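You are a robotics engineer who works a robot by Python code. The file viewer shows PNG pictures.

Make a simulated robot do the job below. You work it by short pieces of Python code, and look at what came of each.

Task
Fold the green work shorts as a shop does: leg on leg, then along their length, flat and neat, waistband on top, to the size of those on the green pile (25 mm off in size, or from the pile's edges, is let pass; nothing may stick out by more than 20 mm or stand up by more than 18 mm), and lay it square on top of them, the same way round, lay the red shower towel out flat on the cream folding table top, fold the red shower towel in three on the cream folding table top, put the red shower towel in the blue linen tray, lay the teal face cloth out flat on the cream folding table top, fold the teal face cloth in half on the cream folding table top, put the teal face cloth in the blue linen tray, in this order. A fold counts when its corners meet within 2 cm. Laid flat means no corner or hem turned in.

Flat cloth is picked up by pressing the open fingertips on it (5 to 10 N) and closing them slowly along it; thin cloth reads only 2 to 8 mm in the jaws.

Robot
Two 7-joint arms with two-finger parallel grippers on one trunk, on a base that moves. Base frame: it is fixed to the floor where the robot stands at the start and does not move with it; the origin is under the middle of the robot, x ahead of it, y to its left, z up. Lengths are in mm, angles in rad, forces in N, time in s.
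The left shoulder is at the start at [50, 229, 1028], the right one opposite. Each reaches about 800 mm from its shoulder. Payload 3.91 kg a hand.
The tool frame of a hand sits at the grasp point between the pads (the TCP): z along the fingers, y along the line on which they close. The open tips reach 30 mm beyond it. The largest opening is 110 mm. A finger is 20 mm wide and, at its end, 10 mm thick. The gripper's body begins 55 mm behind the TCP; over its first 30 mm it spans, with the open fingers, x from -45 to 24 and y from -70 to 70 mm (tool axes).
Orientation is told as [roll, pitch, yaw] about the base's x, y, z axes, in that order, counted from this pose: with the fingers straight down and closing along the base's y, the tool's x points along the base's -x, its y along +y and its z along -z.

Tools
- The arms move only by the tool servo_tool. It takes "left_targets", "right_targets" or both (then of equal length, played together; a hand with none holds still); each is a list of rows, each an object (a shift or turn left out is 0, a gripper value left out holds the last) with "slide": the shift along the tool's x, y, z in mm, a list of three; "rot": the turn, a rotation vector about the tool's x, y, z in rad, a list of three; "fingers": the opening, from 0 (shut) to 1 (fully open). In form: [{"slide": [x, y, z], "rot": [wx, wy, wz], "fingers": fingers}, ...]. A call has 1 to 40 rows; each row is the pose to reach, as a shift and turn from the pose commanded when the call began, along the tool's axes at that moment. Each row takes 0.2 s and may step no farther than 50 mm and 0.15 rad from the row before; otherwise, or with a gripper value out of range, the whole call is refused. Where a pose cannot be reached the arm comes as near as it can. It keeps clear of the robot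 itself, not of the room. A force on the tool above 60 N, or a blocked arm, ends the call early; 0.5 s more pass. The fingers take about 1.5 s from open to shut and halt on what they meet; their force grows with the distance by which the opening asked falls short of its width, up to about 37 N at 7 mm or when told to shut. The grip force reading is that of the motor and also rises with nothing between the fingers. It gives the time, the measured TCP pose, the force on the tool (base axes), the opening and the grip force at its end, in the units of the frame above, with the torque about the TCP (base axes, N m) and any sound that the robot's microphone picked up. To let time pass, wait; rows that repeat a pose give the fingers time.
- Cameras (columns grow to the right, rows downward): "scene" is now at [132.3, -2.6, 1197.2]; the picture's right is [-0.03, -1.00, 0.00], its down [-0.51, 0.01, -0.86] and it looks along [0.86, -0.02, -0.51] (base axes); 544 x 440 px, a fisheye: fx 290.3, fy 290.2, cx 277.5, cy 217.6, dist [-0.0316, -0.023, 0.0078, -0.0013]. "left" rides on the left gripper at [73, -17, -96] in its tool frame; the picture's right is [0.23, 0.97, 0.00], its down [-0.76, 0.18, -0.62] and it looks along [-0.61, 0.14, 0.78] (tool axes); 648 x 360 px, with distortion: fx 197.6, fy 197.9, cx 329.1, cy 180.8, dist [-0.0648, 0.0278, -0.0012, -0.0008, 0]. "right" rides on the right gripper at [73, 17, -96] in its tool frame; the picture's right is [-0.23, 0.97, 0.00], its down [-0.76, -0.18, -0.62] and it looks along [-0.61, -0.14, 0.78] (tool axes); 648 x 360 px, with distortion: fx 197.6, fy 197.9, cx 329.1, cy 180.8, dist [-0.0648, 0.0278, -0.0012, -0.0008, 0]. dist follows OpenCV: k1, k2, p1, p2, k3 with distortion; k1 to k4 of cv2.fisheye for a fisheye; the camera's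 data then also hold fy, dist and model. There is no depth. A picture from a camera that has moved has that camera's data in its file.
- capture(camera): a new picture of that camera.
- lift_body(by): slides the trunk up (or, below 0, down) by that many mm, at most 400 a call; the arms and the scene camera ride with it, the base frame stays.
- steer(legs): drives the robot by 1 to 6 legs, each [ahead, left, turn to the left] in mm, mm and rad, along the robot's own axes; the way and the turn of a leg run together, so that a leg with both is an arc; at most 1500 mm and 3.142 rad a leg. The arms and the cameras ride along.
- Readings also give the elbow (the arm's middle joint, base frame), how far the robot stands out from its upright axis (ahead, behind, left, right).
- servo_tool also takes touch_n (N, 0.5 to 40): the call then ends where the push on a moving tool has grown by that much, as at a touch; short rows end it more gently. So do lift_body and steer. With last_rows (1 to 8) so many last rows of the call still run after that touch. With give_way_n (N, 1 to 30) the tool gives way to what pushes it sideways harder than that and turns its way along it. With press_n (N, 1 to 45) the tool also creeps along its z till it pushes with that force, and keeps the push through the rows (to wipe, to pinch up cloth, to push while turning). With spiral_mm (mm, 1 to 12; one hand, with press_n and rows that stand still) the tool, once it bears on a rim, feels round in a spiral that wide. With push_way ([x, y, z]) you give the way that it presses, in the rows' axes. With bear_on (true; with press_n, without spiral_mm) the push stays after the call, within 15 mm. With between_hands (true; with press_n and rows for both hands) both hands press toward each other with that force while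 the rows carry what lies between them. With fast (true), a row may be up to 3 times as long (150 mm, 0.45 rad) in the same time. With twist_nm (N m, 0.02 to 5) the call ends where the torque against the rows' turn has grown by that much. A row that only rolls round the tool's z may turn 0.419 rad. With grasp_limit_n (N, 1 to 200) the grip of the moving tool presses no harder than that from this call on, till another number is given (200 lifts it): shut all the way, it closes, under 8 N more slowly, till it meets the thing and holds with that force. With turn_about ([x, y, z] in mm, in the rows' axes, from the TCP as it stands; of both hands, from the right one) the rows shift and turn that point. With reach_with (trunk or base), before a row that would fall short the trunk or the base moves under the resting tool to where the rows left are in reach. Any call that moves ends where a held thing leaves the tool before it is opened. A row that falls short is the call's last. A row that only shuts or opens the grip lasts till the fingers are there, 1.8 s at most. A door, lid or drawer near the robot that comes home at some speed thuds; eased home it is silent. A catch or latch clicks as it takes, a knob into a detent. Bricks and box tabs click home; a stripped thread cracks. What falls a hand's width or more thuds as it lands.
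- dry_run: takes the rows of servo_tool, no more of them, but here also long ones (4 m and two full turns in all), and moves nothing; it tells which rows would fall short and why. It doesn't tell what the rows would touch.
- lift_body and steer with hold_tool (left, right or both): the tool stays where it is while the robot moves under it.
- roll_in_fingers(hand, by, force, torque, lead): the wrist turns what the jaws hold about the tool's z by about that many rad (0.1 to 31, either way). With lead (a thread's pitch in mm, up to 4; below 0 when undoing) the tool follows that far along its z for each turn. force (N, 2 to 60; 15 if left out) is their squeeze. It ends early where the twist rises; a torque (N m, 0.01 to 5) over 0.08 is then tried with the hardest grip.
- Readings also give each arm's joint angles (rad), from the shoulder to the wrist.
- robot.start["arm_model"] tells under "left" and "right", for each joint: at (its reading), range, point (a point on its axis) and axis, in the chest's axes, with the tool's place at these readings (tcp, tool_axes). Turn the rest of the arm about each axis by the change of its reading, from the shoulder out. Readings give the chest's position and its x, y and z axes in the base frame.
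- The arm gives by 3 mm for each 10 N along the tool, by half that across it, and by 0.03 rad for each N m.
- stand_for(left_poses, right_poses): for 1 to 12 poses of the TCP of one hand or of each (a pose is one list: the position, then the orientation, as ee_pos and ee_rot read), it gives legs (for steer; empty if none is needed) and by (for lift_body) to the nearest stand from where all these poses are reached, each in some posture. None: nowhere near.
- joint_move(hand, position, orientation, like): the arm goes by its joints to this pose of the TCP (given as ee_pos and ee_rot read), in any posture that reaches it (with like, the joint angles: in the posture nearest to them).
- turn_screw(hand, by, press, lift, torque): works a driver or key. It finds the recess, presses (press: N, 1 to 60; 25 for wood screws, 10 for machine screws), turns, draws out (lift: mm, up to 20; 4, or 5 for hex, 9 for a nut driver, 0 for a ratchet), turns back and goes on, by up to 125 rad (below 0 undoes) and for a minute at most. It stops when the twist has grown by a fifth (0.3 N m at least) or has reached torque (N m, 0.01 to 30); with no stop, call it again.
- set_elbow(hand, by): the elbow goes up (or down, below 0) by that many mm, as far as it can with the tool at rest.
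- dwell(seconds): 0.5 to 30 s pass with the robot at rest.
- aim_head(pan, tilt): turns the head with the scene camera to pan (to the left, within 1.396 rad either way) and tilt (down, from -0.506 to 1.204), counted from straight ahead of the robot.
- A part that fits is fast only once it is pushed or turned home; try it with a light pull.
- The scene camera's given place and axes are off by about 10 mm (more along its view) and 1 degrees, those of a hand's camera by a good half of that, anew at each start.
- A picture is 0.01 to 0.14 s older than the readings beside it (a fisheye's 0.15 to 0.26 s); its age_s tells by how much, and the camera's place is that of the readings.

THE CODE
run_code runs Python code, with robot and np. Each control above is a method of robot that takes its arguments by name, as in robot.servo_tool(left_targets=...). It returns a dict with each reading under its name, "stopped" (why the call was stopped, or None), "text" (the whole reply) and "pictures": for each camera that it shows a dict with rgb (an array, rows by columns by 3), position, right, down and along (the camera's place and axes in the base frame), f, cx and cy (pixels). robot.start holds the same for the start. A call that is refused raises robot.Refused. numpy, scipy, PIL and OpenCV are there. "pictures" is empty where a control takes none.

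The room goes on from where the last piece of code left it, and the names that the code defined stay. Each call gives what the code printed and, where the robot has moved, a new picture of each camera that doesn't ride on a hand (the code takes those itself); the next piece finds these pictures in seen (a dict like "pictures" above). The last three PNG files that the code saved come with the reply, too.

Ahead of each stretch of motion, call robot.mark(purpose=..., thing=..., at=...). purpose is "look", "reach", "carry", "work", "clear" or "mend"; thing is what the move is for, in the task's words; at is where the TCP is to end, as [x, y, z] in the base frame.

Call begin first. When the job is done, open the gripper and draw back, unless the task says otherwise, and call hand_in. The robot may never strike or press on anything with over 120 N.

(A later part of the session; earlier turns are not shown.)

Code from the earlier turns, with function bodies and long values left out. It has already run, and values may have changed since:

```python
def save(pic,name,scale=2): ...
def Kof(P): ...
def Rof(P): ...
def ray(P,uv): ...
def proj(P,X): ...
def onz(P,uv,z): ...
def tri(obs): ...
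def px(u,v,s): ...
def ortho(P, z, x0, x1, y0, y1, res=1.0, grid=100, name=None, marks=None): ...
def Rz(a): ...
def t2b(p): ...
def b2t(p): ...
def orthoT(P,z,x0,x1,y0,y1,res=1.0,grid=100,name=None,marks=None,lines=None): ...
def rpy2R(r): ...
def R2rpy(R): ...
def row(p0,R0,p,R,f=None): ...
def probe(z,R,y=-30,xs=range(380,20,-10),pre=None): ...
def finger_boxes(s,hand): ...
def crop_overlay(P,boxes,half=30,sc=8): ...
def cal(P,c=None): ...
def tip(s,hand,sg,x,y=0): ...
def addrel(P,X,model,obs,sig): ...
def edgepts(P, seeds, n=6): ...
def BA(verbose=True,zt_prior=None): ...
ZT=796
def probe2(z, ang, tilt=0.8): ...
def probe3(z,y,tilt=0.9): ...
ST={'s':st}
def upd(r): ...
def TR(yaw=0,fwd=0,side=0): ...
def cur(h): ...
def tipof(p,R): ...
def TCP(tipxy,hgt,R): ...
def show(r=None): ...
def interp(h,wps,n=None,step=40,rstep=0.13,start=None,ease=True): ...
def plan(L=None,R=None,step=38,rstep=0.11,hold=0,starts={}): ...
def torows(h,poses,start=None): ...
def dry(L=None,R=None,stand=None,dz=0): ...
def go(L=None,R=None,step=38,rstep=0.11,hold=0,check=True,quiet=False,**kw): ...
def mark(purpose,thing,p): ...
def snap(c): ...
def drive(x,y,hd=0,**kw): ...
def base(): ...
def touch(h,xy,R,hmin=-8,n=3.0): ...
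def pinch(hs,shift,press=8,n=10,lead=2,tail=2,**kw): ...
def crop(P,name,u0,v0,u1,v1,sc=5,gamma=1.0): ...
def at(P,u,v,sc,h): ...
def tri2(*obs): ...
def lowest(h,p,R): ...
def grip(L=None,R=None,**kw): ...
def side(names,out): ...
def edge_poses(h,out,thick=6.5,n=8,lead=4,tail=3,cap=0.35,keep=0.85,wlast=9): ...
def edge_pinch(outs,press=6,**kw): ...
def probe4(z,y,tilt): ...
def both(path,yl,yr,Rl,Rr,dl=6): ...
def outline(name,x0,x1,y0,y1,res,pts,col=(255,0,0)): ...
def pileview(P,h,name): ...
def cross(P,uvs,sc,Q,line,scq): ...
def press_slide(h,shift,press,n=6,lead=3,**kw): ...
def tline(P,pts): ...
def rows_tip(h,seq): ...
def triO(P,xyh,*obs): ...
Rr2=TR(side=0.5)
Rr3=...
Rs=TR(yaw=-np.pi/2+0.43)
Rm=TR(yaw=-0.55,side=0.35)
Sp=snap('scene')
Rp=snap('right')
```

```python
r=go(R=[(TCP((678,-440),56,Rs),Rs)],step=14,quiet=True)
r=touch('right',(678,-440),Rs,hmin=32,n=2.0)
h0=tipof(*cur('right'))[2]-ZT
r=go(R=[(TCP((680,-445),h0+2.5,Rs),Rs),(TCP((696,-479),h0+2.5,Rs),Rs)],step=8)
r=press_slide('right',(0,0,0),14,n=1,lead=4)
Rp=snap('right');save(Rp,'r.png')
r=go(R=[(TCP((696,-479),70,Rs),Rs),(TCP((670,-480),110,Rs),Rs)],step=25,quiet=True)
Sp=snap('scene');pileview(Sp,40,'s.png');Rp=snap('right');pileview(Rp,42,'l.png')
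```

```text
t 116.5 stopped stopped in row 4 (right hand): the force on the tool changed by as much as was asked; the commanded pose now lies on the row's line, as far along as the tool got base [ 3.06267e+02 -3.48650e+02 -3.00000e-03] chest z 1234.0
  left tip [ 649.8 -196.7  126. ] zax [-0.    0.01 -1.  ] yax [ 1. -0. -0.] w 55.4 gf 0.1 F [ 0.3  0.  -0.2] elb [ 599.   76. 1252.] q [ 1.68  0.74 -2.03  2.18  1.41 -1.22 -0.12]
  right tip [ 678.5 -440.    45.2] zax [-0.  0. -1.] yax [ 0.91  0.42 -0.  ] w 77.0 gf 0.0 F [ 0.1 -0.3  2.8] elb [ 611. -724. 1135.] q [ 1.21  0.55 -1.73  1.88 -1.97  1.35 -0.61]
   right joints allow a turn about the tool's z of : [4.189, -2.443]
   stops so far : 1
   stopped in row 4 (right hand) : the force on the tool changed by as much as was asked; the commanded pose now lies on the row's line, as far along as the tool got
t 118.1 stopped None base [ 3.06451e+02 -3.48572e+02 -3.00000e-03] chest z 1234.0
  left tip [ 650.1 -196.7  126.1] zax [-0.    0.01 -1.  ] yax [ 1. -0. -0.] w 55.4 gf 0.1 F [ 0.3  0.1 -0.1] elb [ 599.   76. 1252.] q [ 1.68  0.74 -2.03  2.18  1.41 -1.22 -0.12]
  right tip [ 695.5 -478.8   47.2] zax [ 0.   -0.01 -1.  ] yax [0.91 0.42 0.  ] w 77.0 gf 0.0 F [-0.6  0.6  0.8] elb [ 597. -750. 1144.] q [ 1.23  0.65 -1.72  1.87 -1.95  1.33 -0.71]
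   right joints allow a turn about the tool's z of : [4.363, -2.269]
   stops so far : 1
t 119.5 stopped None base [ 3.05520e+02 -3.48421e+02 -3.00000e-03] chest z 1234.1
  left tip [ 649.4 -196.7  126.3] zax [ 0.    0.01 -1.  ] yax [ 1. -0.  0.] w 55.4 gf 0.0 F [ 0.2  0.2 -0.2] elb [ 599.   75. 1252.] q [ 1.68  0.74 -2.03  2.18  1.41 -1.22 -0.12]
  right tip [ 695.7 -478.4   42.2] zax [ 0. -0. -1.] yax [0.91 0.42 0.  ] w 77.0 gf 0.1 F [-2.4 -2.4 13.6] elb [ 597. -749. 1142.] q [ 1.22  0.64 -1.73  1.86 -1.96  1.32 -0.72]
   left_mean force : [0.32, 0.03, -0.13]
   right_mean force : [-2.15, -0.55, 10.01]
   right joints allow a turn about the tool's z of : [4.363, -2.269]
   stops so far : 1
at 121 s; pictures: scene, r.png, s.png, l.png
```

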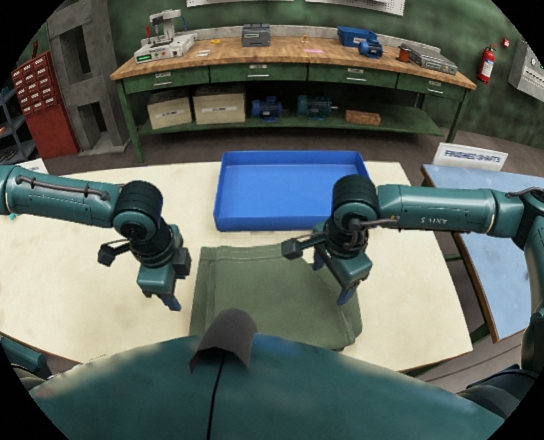

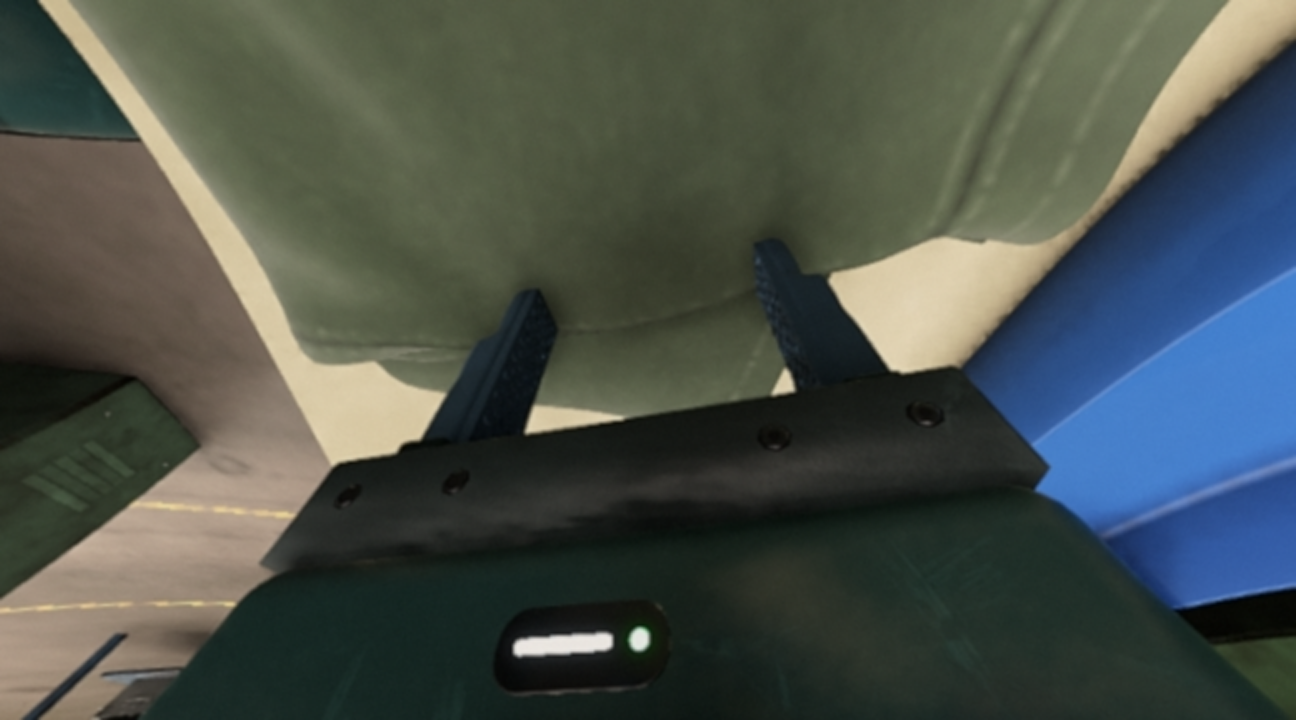

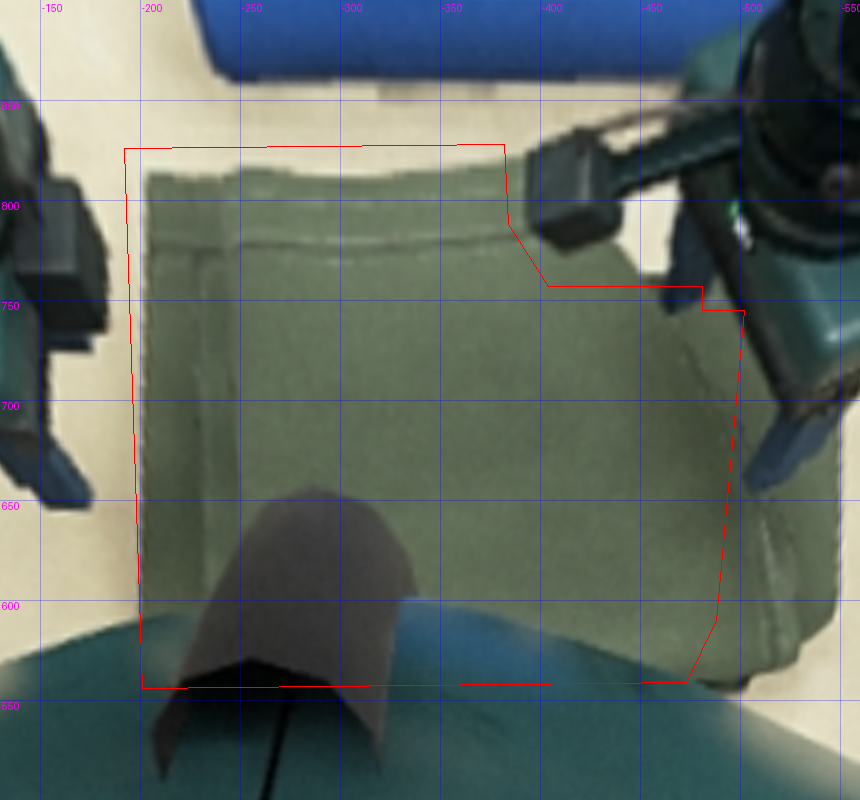

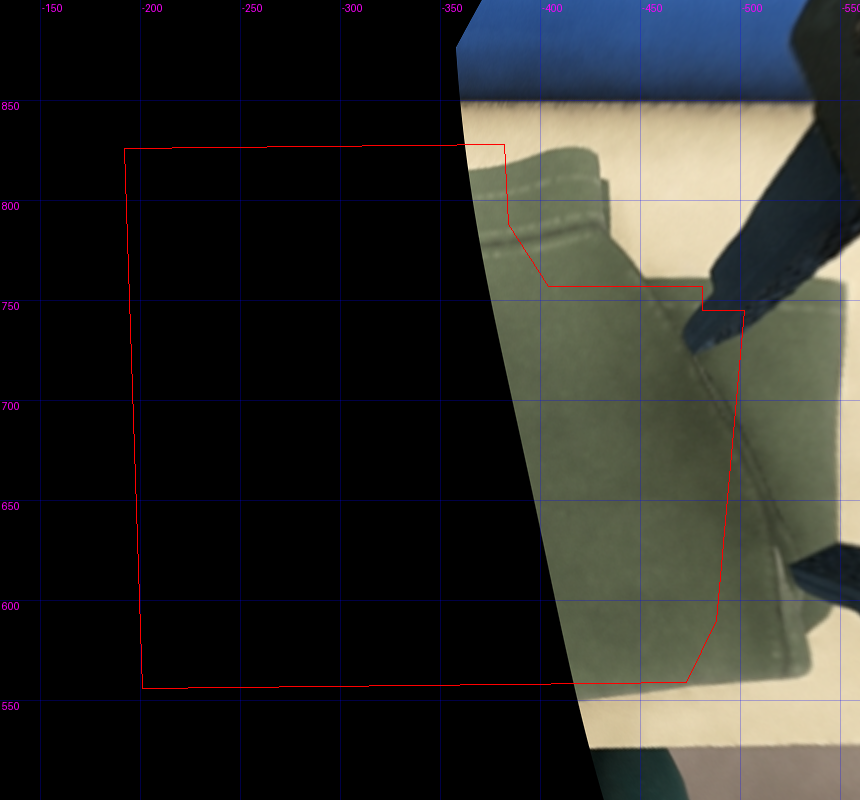

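```python
RfL=TR(yaw=-np.pi/2,fwd=0.7);RfR=RfL
print(RfL.round(2))
t=dry(L=[(TCP((550,-295),85,RfL),RfL),(TCP((580,-295),55,RfL),RfL),(TCP((580,-273),55,RfL),RfL)],R=[(TCP((550,-485),80,RfR),RfR),(TCP((580,-485),50,RfR),RfR),(TCP((580,-463),50,RfR),RfR)],stand=(215,-370,0));print(t)
assert 'short' not in t
mark('mend','green work shorts',TCP((545,-490),85,RfR))
r=drive(215,-370,0)
r=go(L=[(TCP((548,-292),92,RfL),RfL,0.36)],R=[(TCP((552,-490),87,RfR),RfR,0.36)],step=25)
Sp=snap('scene');pileview(Sp,42,'s.png');Rp=snap('right');save(Rp,'r.png');Lp=snap('left');save(Lp,'l.png')
```

```text
[[-0.    0.76  0.64]
 [ 1.    0.    0.  ]
 [-0.    0.64 -0.76]]
every row is in reach
t 124.3 stopped None base [ 2.16396e+02 -3.69946e+02  2.00000e-03] chest z 1235.0
  left tip [ 548.2 -292.4   92.3] zax [ 0.64 -0.   -0.76] yax [ 0.76 -0.    0.64] w 39.4 gf 0.0 F [-0.1  0.6 -0.5] elb [ 558.  -58. 1168.] q [ 1.38  0.32 -2.22  2.35  0.37 -1.67  0.7 ]
  right tip [ 552.3 -490.1   87.2] zax [ 0.65  0.   -0.76] yax [ 0.76 -0.    0.65] w 40.1 gf 0.0 F [0.1 0.1 0. ] elb [ 551. -714. 1194.] q [ 1.48  0.42 -2.37  2.4  -2.87  1.57  0.75]
   left joints allow a turn about the tool's z of : [4.189, -3.665]
   right joints allow a turn about the tool's z of : [2.269, -4.014]
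   stops so far : 1
at 124 s; pictures: scene, s.png, r.png, l.png
```

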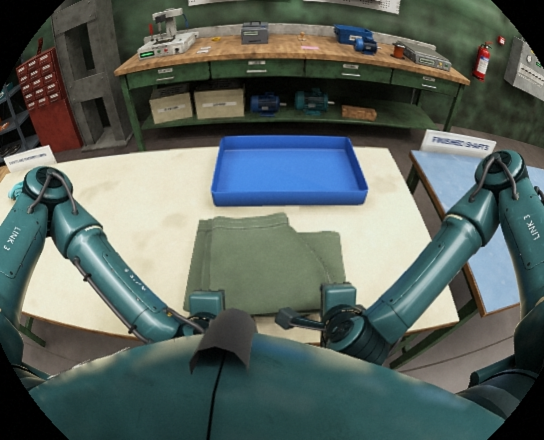

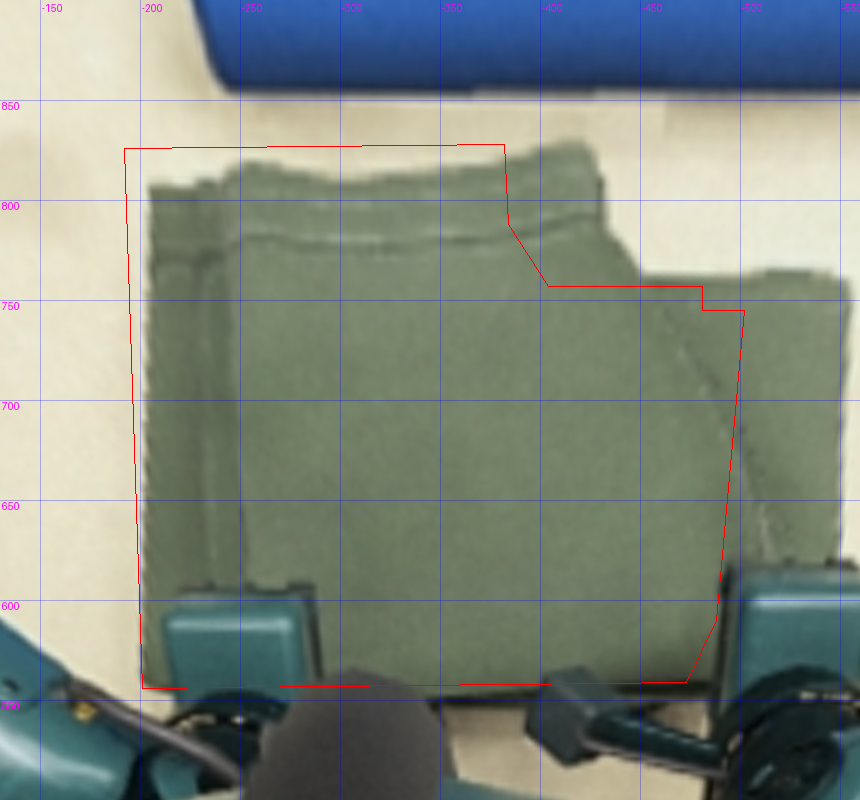

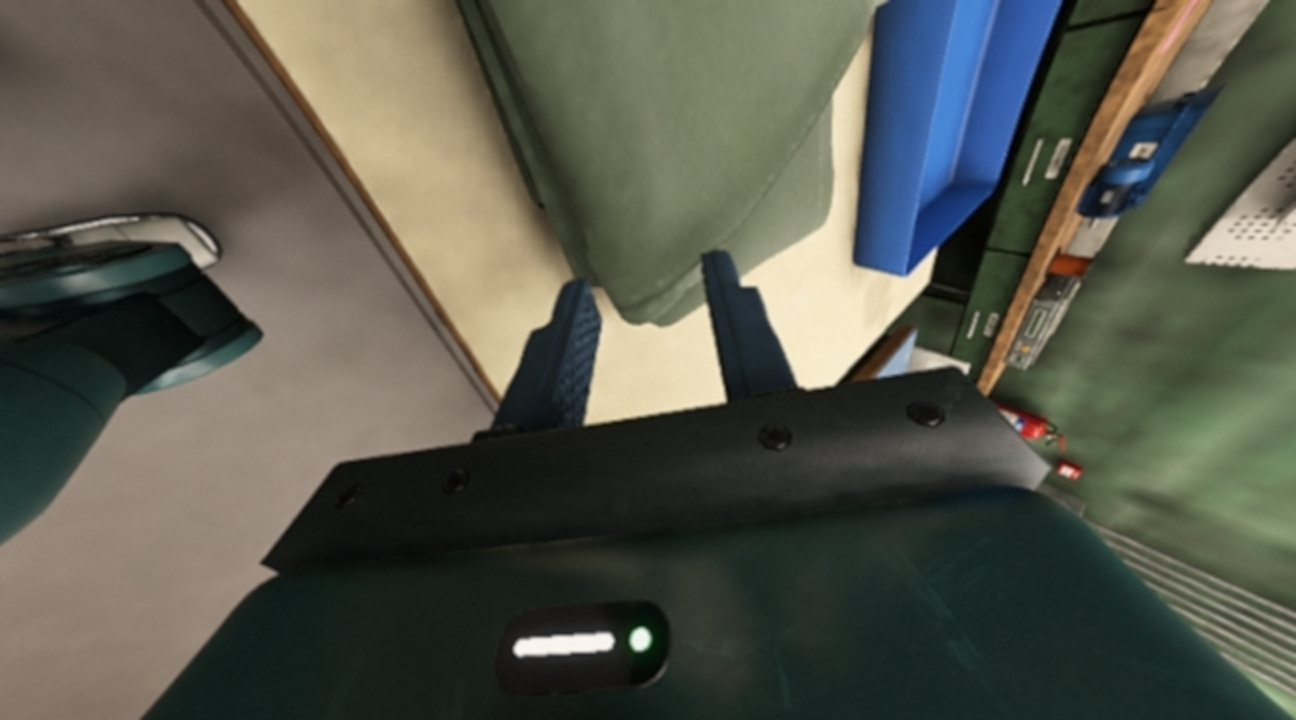

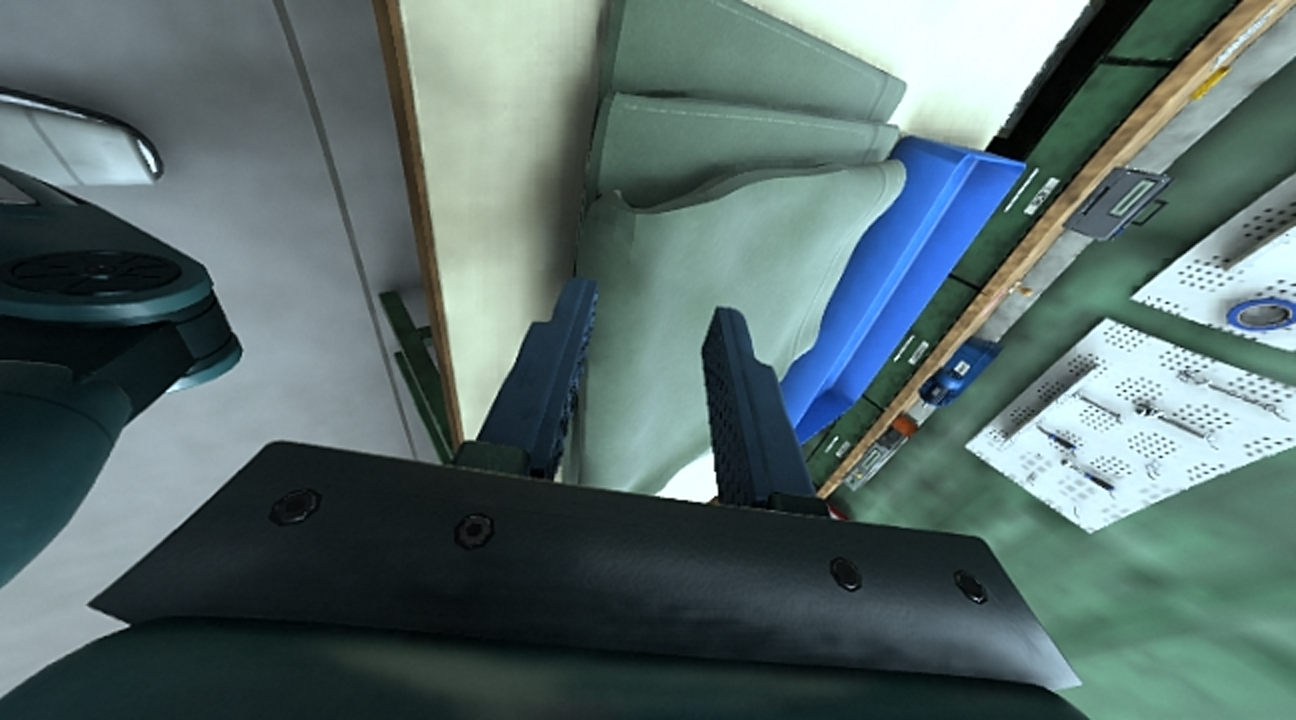

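```python
print('left cam',b2t(cal(Lp)['position'])-[0,0,ZT])
for uv in[(618,190),(600,197),(586,215),(577,270),(578,430),(636,212),(612,95),(597,197)]:
    print(uv,[at(Lp,*uv,2,h).tolist() for h in(36,48,60,72)])
print('right cam',b2t(cal(Rp)['position'])-[0,0,ZT])
for uv in[(490,0),(545,150),(582,250),(600,288),(630,322),(478,0),(582,285),(456,0)]:
    print(uv,[at(Rp,*uv,2,h).tolist() for h in(30,42,54)])
crop(Lp,'l.png',270,30,400,180,8,0.8);crop(Rp,'r.png',220,0,400,180,6,0.8)
```

```text
left cam [ 463.43840975 -220.03462745  171.26974641]
(618, 190) [[569.4, -268.7], [560.0, -264.4], [550.6, -260.1], [541.2, -255.8]]
(600, 197) [[560.9, -271.5], [552.3, -267.0], [543.6, -262.4], [535.0, -257.8]]
(586, 215) [[555.3, -278.8], [547.1, -273.6], [539.0, -268.4], [530.8, -263.1]]
(577, 270) [[554.0, -303.7], [546.0, -296.2], [537.9, -288.8], [529.9, -281.4]]
(578, 430) [[567.9, -419.9], [558.6, -402.2], [549.4, -384.5], [540.1, -366.7]]
(636, 212) [[581.4, -278.6], [571.0, -273.4], [560.5, -268.2], [550.0, -263.0]]
(612, 95) [[559.9, -235.4], [551.4, -234.0], [542.8, -232.6], [534.2, -231.3]]
(597, 197) [[559.4, -271.5], [550.9, -266.9], [542.4, -262.4], [533.9, -257.8]]
right cam [ 481.94568207 -423.00149156  198.54527746]
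(490, 0) [[557.5, -396.3], [552.1, -398.2], [546.7, -400.1]]
(545, 150) [[558.2, -443.7], [552.7, -442.2], [547.3, -440.7]]
(582, 250) [[559.0, -488.1], [553.6, -483.5], [548.1, -478.9]]
(600, 288) [[561.5, -510.0], [555.8, -503.8], [550.2, -497.6]]
(630, 322) [[572.2, -537.2], [565.7, -529.1], [559.3, -521.0]]
(478, 0) [[553.4, -395.9], [548.3, -397.8], [543.2, -399.7]]
(582, 285) [[552.8, -503.7], [547.8, -498.0], [542.7, -492.2]]
(456, 0) [[546.2, -395.1], [541.6, -397.1], [537.0, -399.1]]
at 124 s; pictures: l.png, r.png
```

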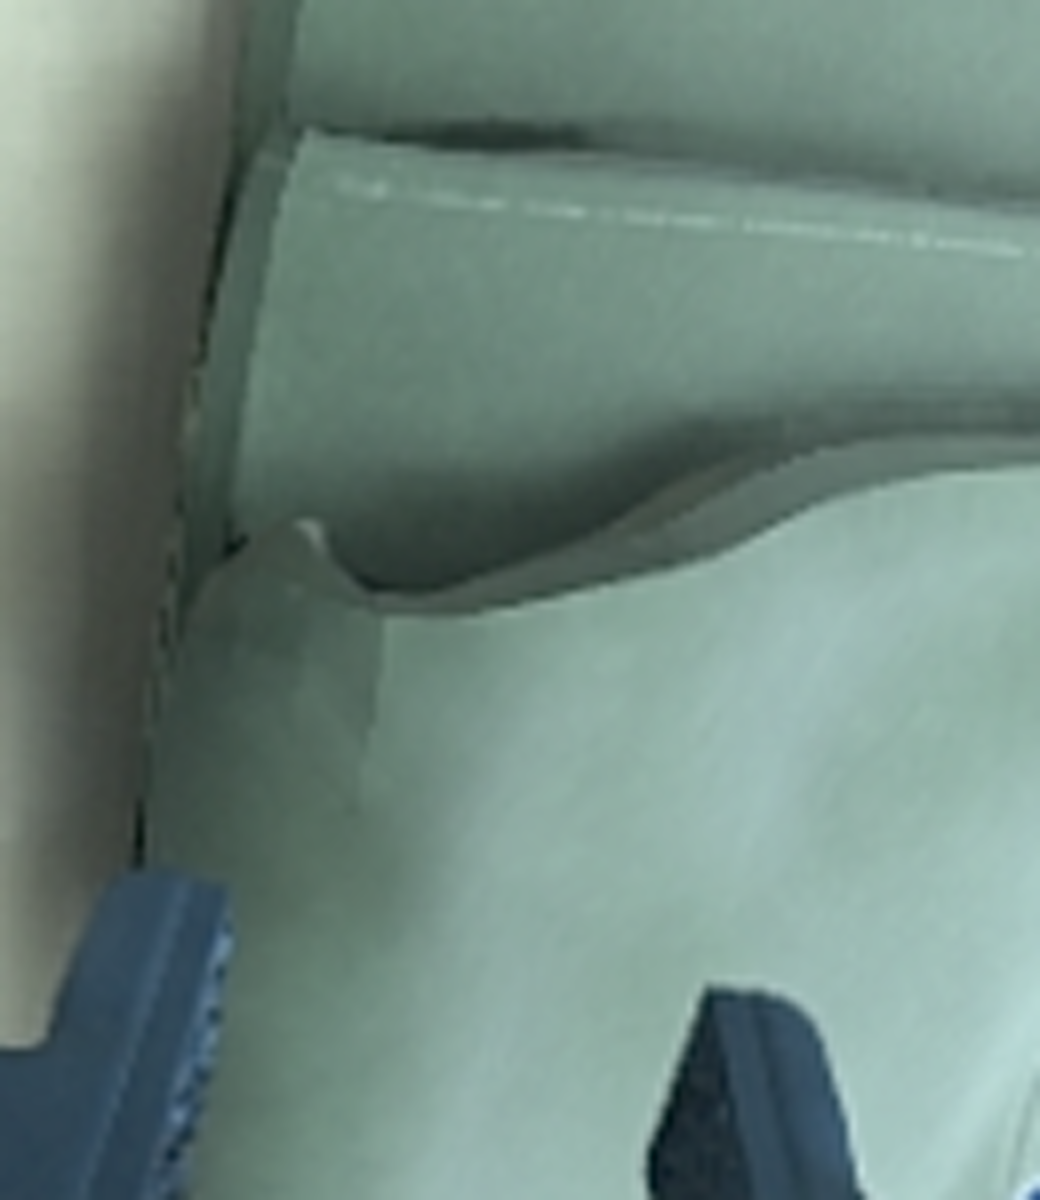

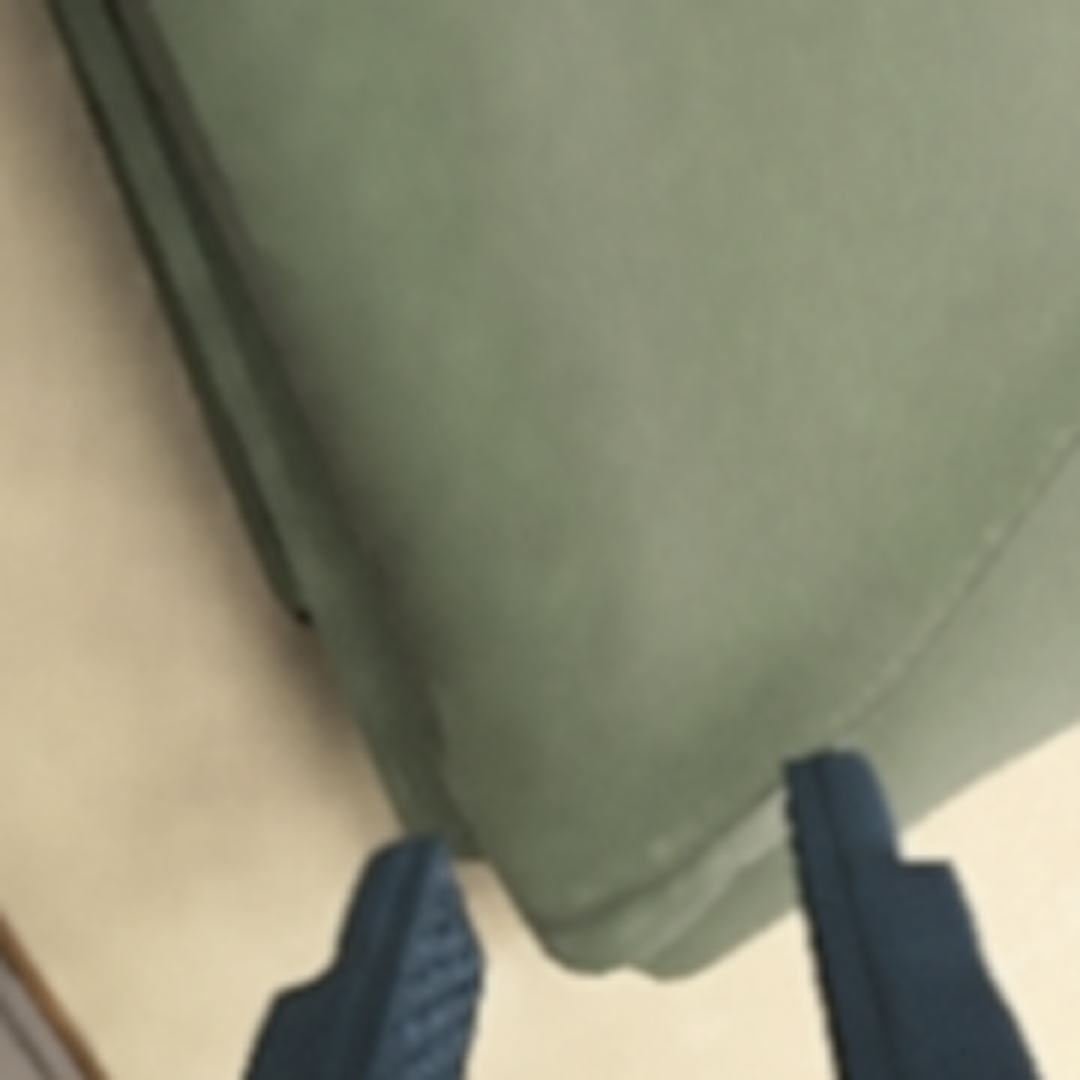

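```python
r=go(L=[(TCP((556,-296),66,RfL),RfL),(TCP((567,-296),54.5,RfL),RfL)],R=[(TCP((558,-488),61,RfR),RfR),(TCP((570,-488),49.5,RfR),RfR)],step=12,quiet=True)
Lp=snap('left');Rp=snap('right');crop(Lp,'a.png',240,60,410,220,4,0.7);crop(Rp,'b.png',240,60,410,220,4,0.7);side(['a.png','b.png'],'l.png')
seq=[(572.5,51.5,0.32),(575,52,0.27),(579,50,0.2),(581,48,0.14),(583,46,0.0),(583,46,0.0),(583,46,0.0)]
r=upd(robot.servo_tool(left_targets=rows_tip('left',[(x-4,-296,h+5,RfL,f) for x,h,f in seq]),right_targets=rows_tip('right',[(x,-488,h,RfR,f) for x,h,f in seq])));show()
Lp=snap('left');Rp=snap('right');crop(Lp,'a.png',240,60,410,220,4,0.7);crop(Rp,'b.png',240,60,410,220,4,0.7);side(['a.png','b.png'],'r.png')
Sp=snap('scene');pileview(Sp,42,'s.png')
```

```text
t 127.0 stopped None base [ 2.15503e+02 -3.69887e+02  2.00000e-03] chest z 1233.7
  left tip [ 577.7 -296.4   52.9] zax [ 0.65 -0.01 -0.76] yax [0.76 0.   0.65] w 8.6 gf 18.9 F [-2.4 -0.   3.7] elb [ 554.  -55. 1152.] q [ 1.33  0.34 -2.24  2.19  0.3  -1.54  0.65]
  right tip [ 581.1 -486.9   47.2] zax [ 0.64 -0.   -0.76] yax [0.76 0.   0.64] w 6.6 gf 31.1 F [-2.7 -0.3  5.1] elb [ 563. -684. 1202.] q [ 1.52  0.32 -2.48  2.23 -2.86  1.41  0.85]
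   left_mean force : [-2.19, 0.89, 3.95]
   right_mean force : [-2.52, 0.85, 4.18]
   left joints allow a turn about the tool's z of : [4.014, -3.665]
   right joints allow a turn about the tool's z of : [2.094, -3.84]
   stops so far : 1
at 127 s; pictures: scene, l.png, r.png, s.png
```

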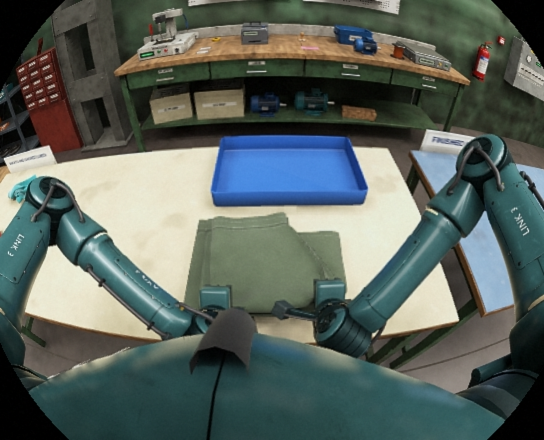

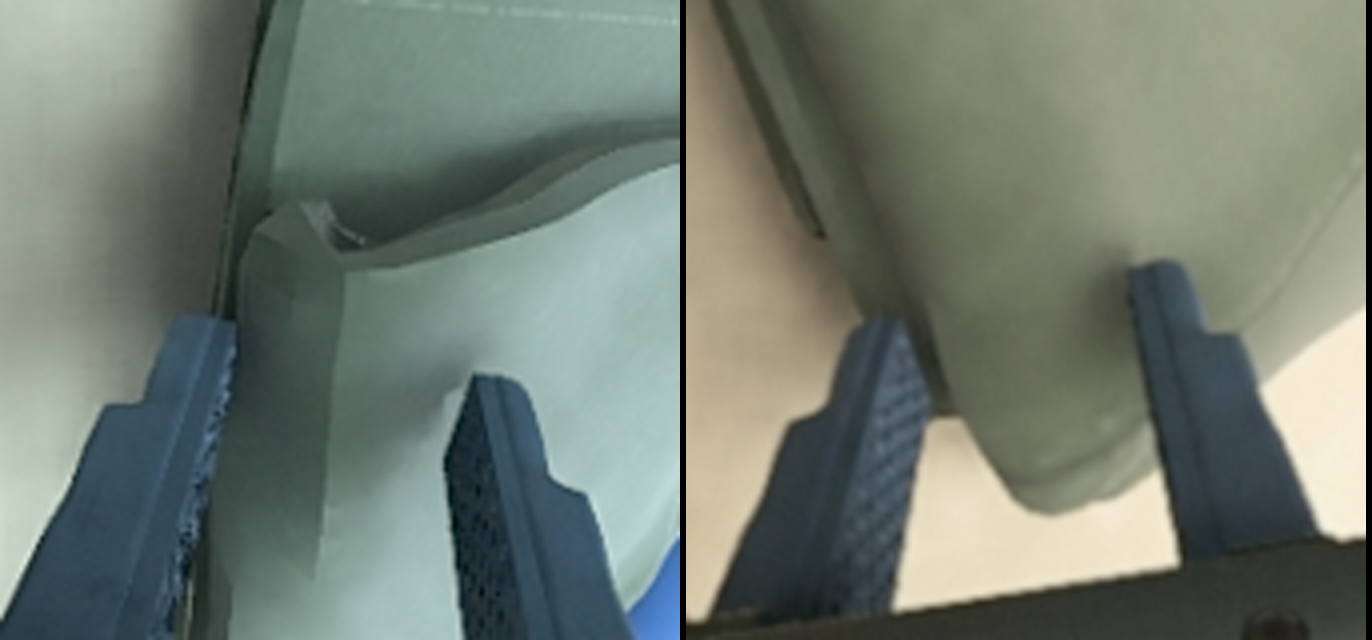

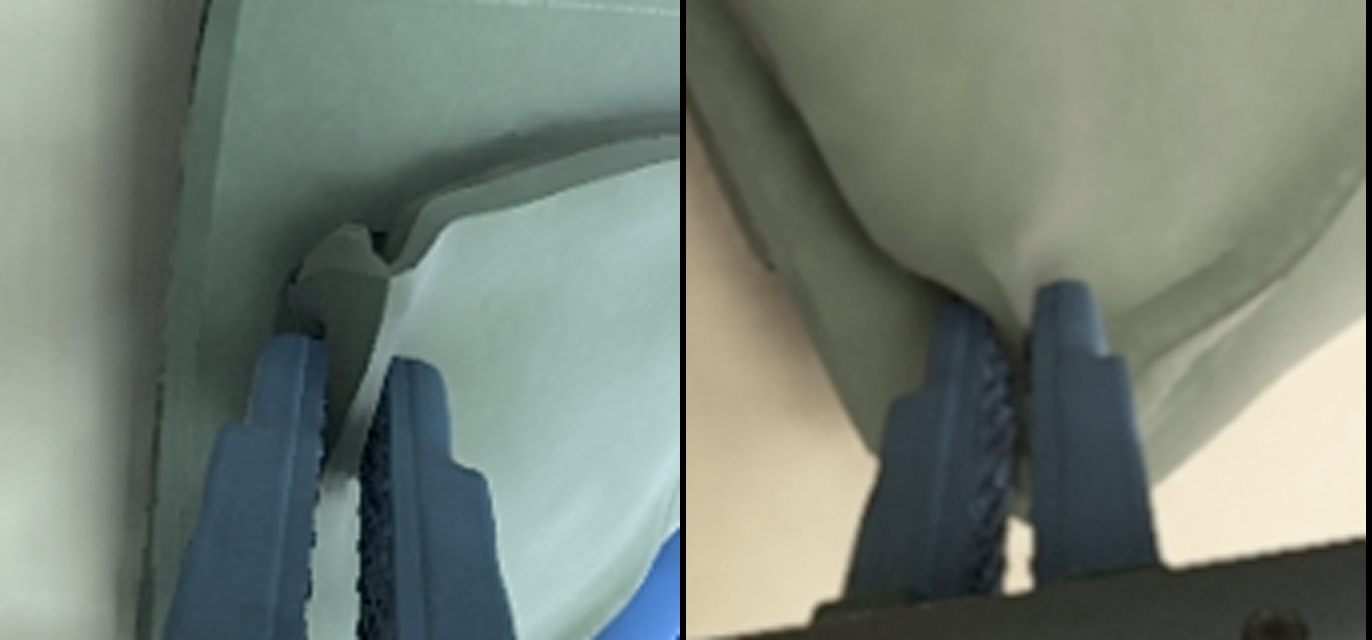

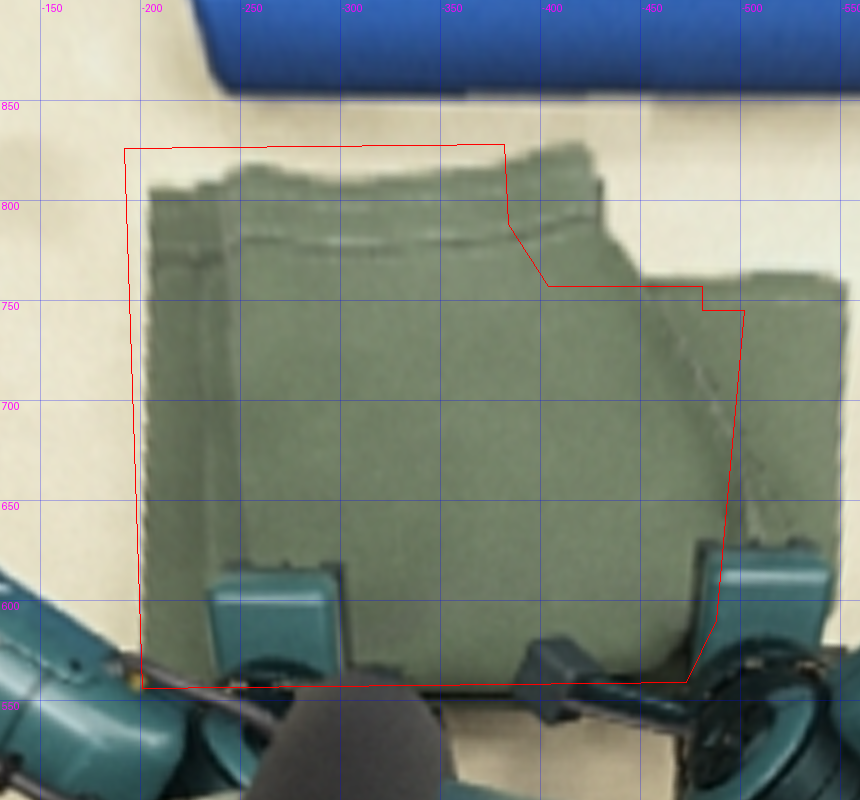

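```python
Rf9=TR(yaw=-np.pi/2,fwd=0.82)
mark('carry','green work shorts',TCP((581,-465),53,Rf9))
r=go(L=[(TCP((578,-295),58,RfL),RfL),(TCP((578,-274),59,Rf9),Rf9)],R=[(TCP((581,-486),52,RfR),RfR),(TCP((581,-465),53,Rf9),Rf9)],step=6)
Sp=snap('scene');pileview(Sp,42,'s.png');Rp=snap('right');save(Rp,'r.png');Lp=snap('left');save(Lp,'l.png')
```

```text
t 129.0 stopped None base [ 2.16357e+02 -3.69854e+02  2.00000e-03] chest z 1233.2
  left tip [ 579.3 -273.6   57.5] zax [ 0.73  0.   -0.69] yax [0.69 0.   0.73] w 8.4 gf 18.1 F [ 0.5 -1.2 -0.5] elb [ 538.  -29. 1131.] q [ 1.25  0.42 -2.25  2.23  0.1  -1.64  0.62]
  right tip [ 583.  -465.8   51.5] zax [ 0.72 -0.   -0.69] yax [ 0.69 -0.01  0.72] w 6.4 gf 30.0 F [-1.1 -0.3  1.1] elb [ 573. -632. 1199.] q [ 1.52  0.14 -2.53  2.2  -2.86  1.54  1.  ]
   left joints allow a turn about the tool's z of : [4.014, -3.665]
   right joints allow a turn about the tool's z of : [1.92, -4.014]
   stops so far : 1
at 129 s; pictures: scene, s.png, r.png, l.png
```

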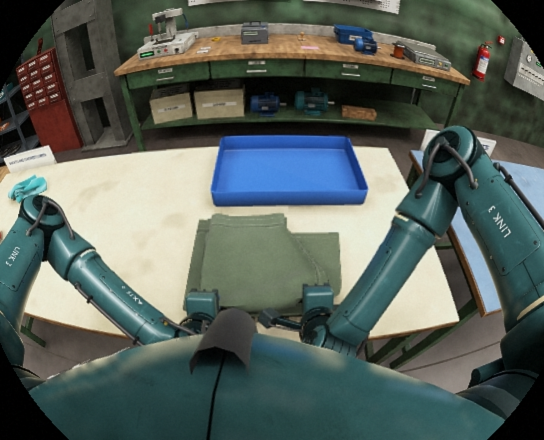

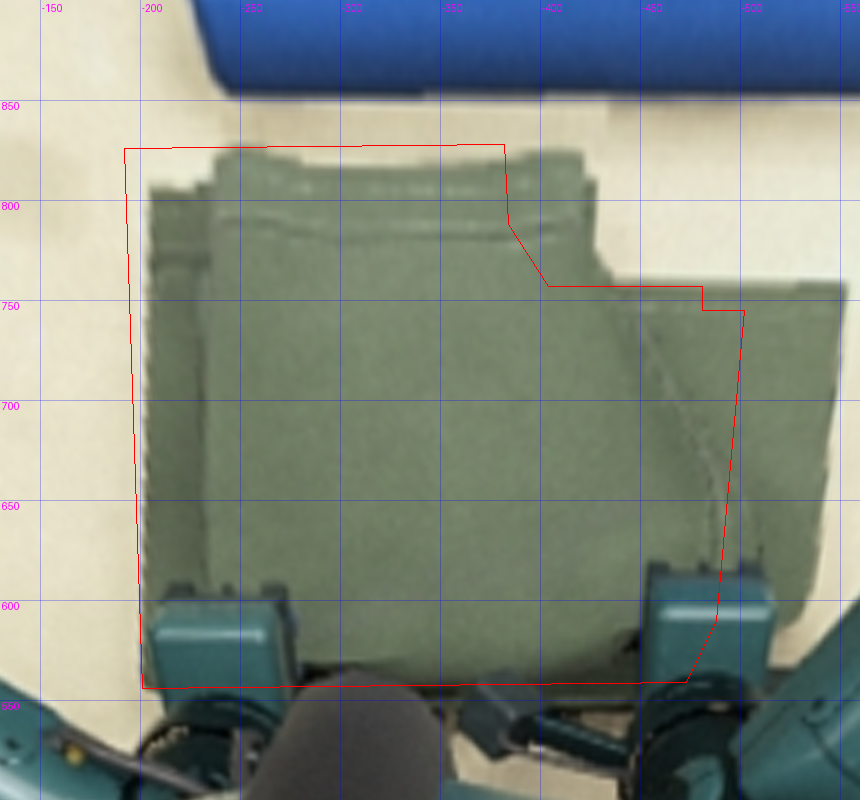

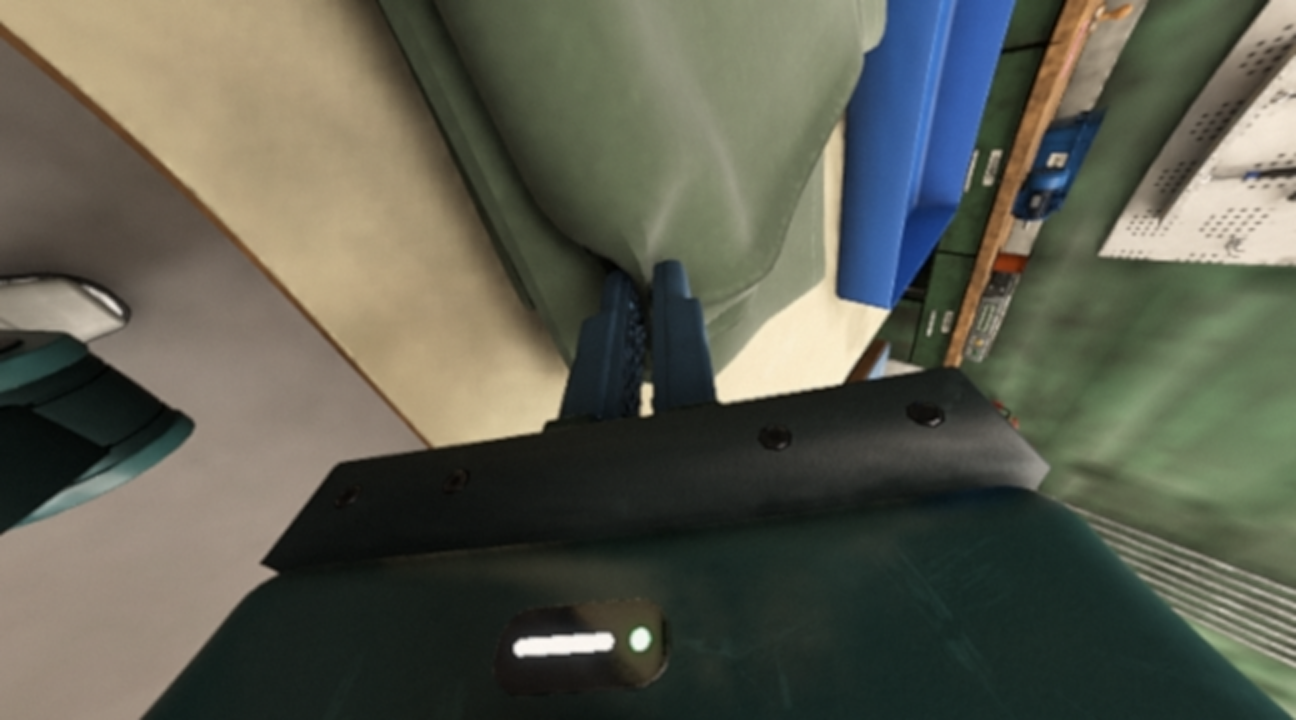

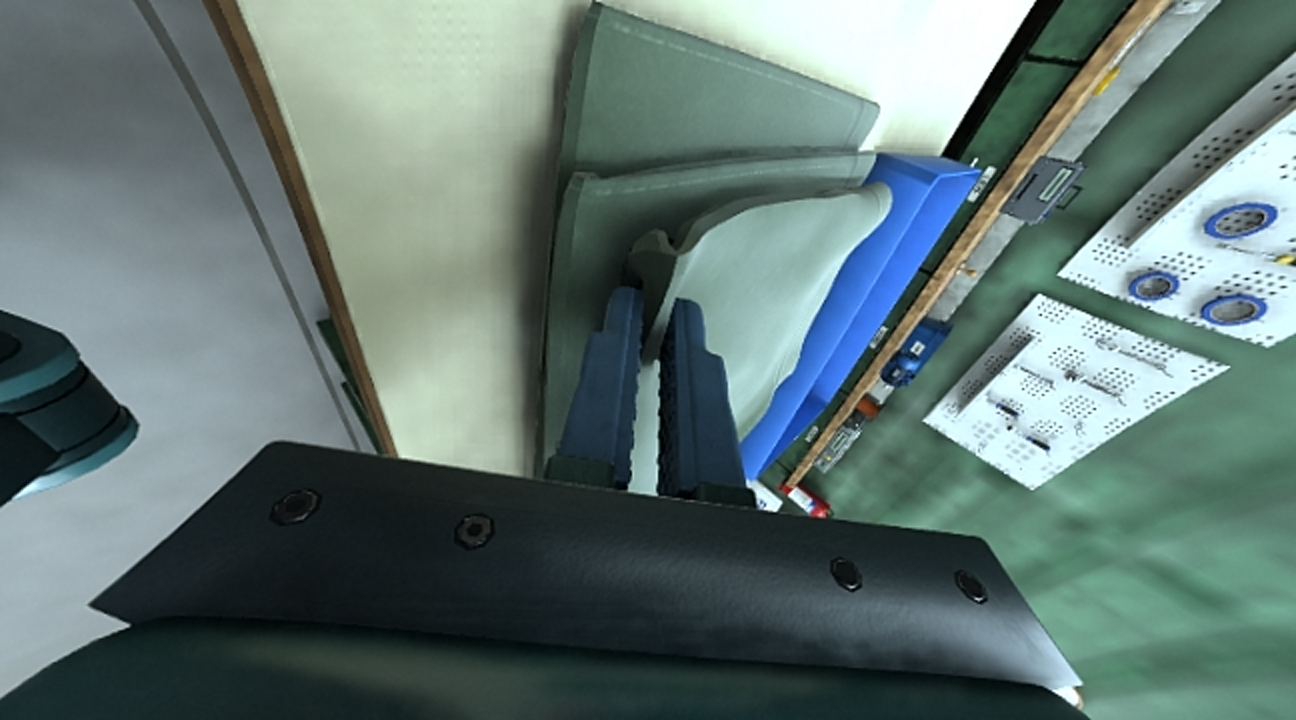

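```python
r=go(L=[(TCP((573,-250),59,Rf9),Rf9)],R=[(TCP((583,-442),54,Rf9),Rf9)],step=6)
Sp=snap('scene');pileview(Sp,42,'s.png');Lp=snap('left');save(Lp,'l.png')
```

```text
t 130.5 stopped None base [ 2.16711e+02 -3.69922e+02  2.00000e-03] chest z 1234.1
  left tip [ 573.2 -250.7   58.1] zax [ 0.73 -0.   -0.68] yax [ 0.68 -0.    0.73] w 8.4 gf 18.5 F [ 1.4 -0.9 -0.4] elb [ 513.    8. 1117.] q [ 1.17  0.56 -2.21  2.27 -0.02 -1.63  0.53]
  right tip [ 582.7 -441.9   53.7] zax [ 0.74 -0.   -0.68] yax [0.68 0.   0.74] w 6.4 gf 30.4 F [-0.7  0.   0.3] elb [ 573. -613. 1193.] q [ 1.49  0.08 -2.48  2.16 -2.81  1.57  0.98]
   left joints allow a turn about the tool's z of : [3.84, -3.665]
   right joints allow a turn about the tool's z of : [2.094, -4.014]
   stops so far : 1
at 130 s; pictures: scene, s.png, l.png
```

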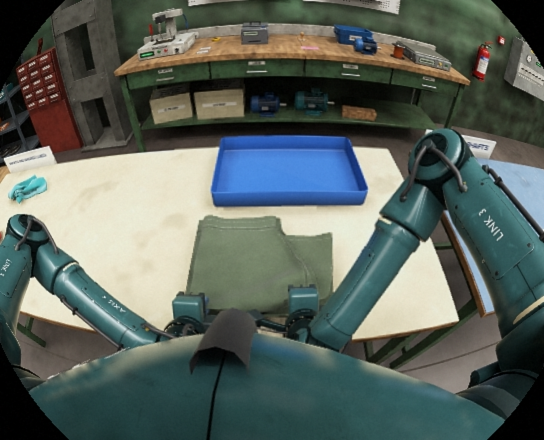

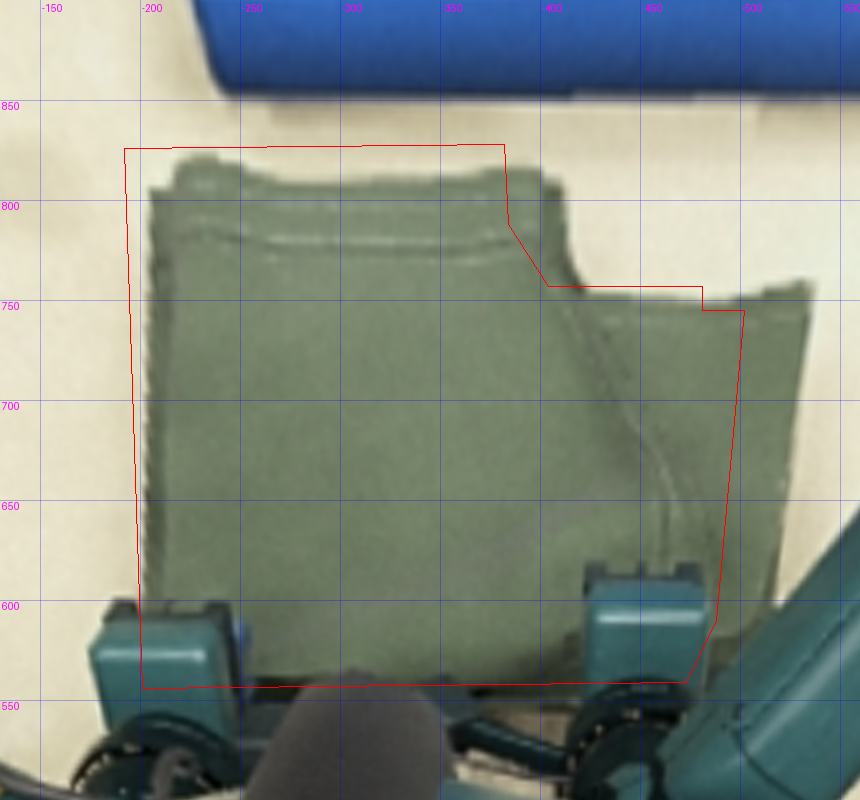

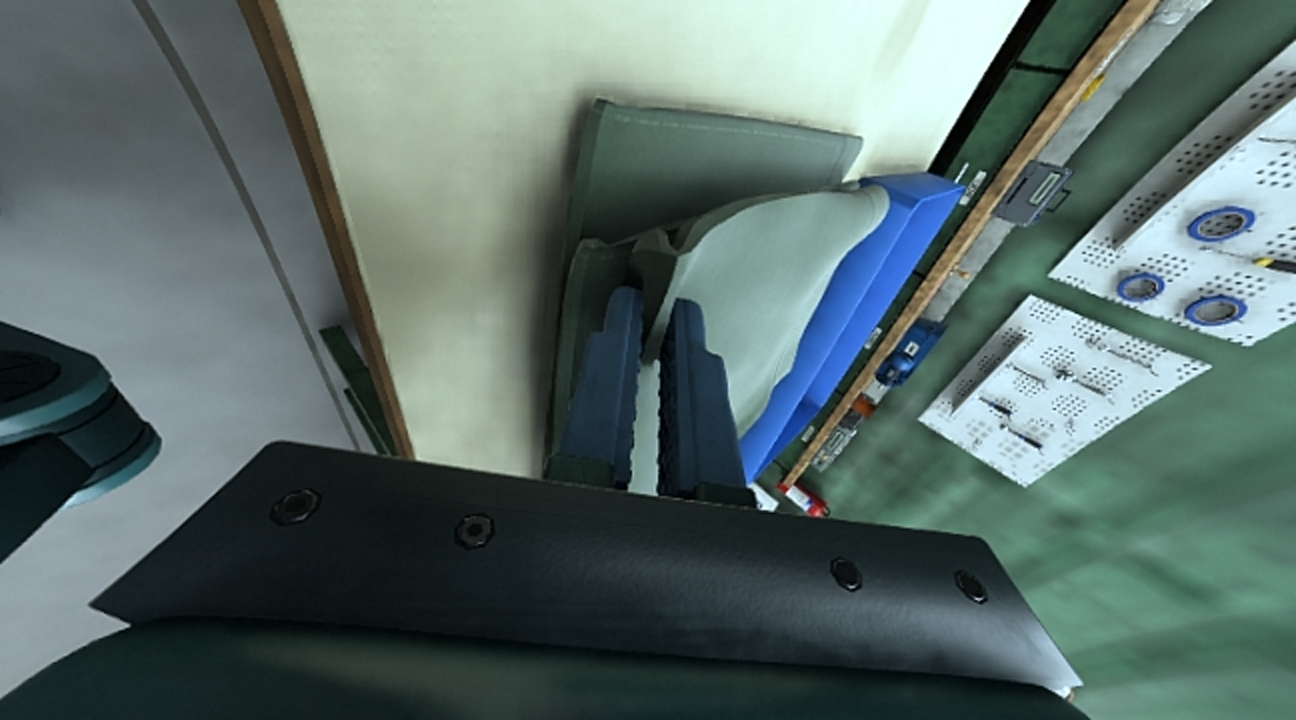

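```python
r=go(L=[(TCP((579,-271),59,Rf9),Rf9)],R=[(TCP((584,-463),54,Rf9),Rf9)],step=7,quiet=True)
Sp=snap('scene');pileview(Sp,42,'l.png')
mark('clear','green work shorts',TCP((560,-463),100,RfR))
seq=[(3,4,0.15),(5,7,0.24),(5,7,0.24)]
r=upd(robot.servo_tool(left_targets=rows_tip('left',[(579+dx,-271,59+dh,Rf9,f) for dx,dh,f in seq]),right_targets=rows_tip('right',[(584+dx,-463,54+dh,Rf9,f) for dx,dh,f in seq])))
Rq=TR(yaw=-np.pi/2,fwd=0.62);Rq2=TR(yaw=-np.pi/2,fwd=0.3)
r=go(L=[(TCP((560,-271),70,RfL),RfL),(TCP((545,-271),88,Rq),Rq),(TCP((560,-255),125,Rq2),Rq2)],R=[(TCP((565,-463),65,RfR),RfR),(TCP((550,-463),83,Rq),Rq),(TCP((565,-500),120,Rq2),Rq2)],step=14)
Sp=snap('scene');pileview(Sp,42,'s.png');Lp=snap('left');Rp=snap('right');save(Lp,'a.png',1.3);save(Rp,'b.png',1.3);side(['a.png','b.png'],'r.png')
```

```text
t 134.5 stopped None base [ 2.16687e+02 -3.69607e+02  2.00000e-03] chest z 1234.4
  left tip [ 560.9 -254.6  125.3] zax [ 0.29  0.   -0.96] yax [0.96 0.   0.29] w 26.4 gf 0.0 F [ 0.   0.4 -0.3] elb [ 515.   40. 1186.] q [ 1.4   0.69 -1.82  2.33  0.93 -1.46  0.17]
  right tip [ 564.2 -498.9  120.4] zax [ 0.3   0.   -0.95] yax [0.95 0.   0.3 ] w 26.4 gf 0.0 F [-0.1  0.2  0.1] elb [ 529. -758. 1278.] q [ 1.78  0.59 -2.23  2.34 -2.17  1.14  0.34]
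   left joints allow a turn about the tool's z of : [3.665, -3.491]
   right joints allow a turn about the tool's z of : [3.491, -3.491]
   stops so far : 1
at 134 s; pictures: scene, l.png, s.png, r.png
```

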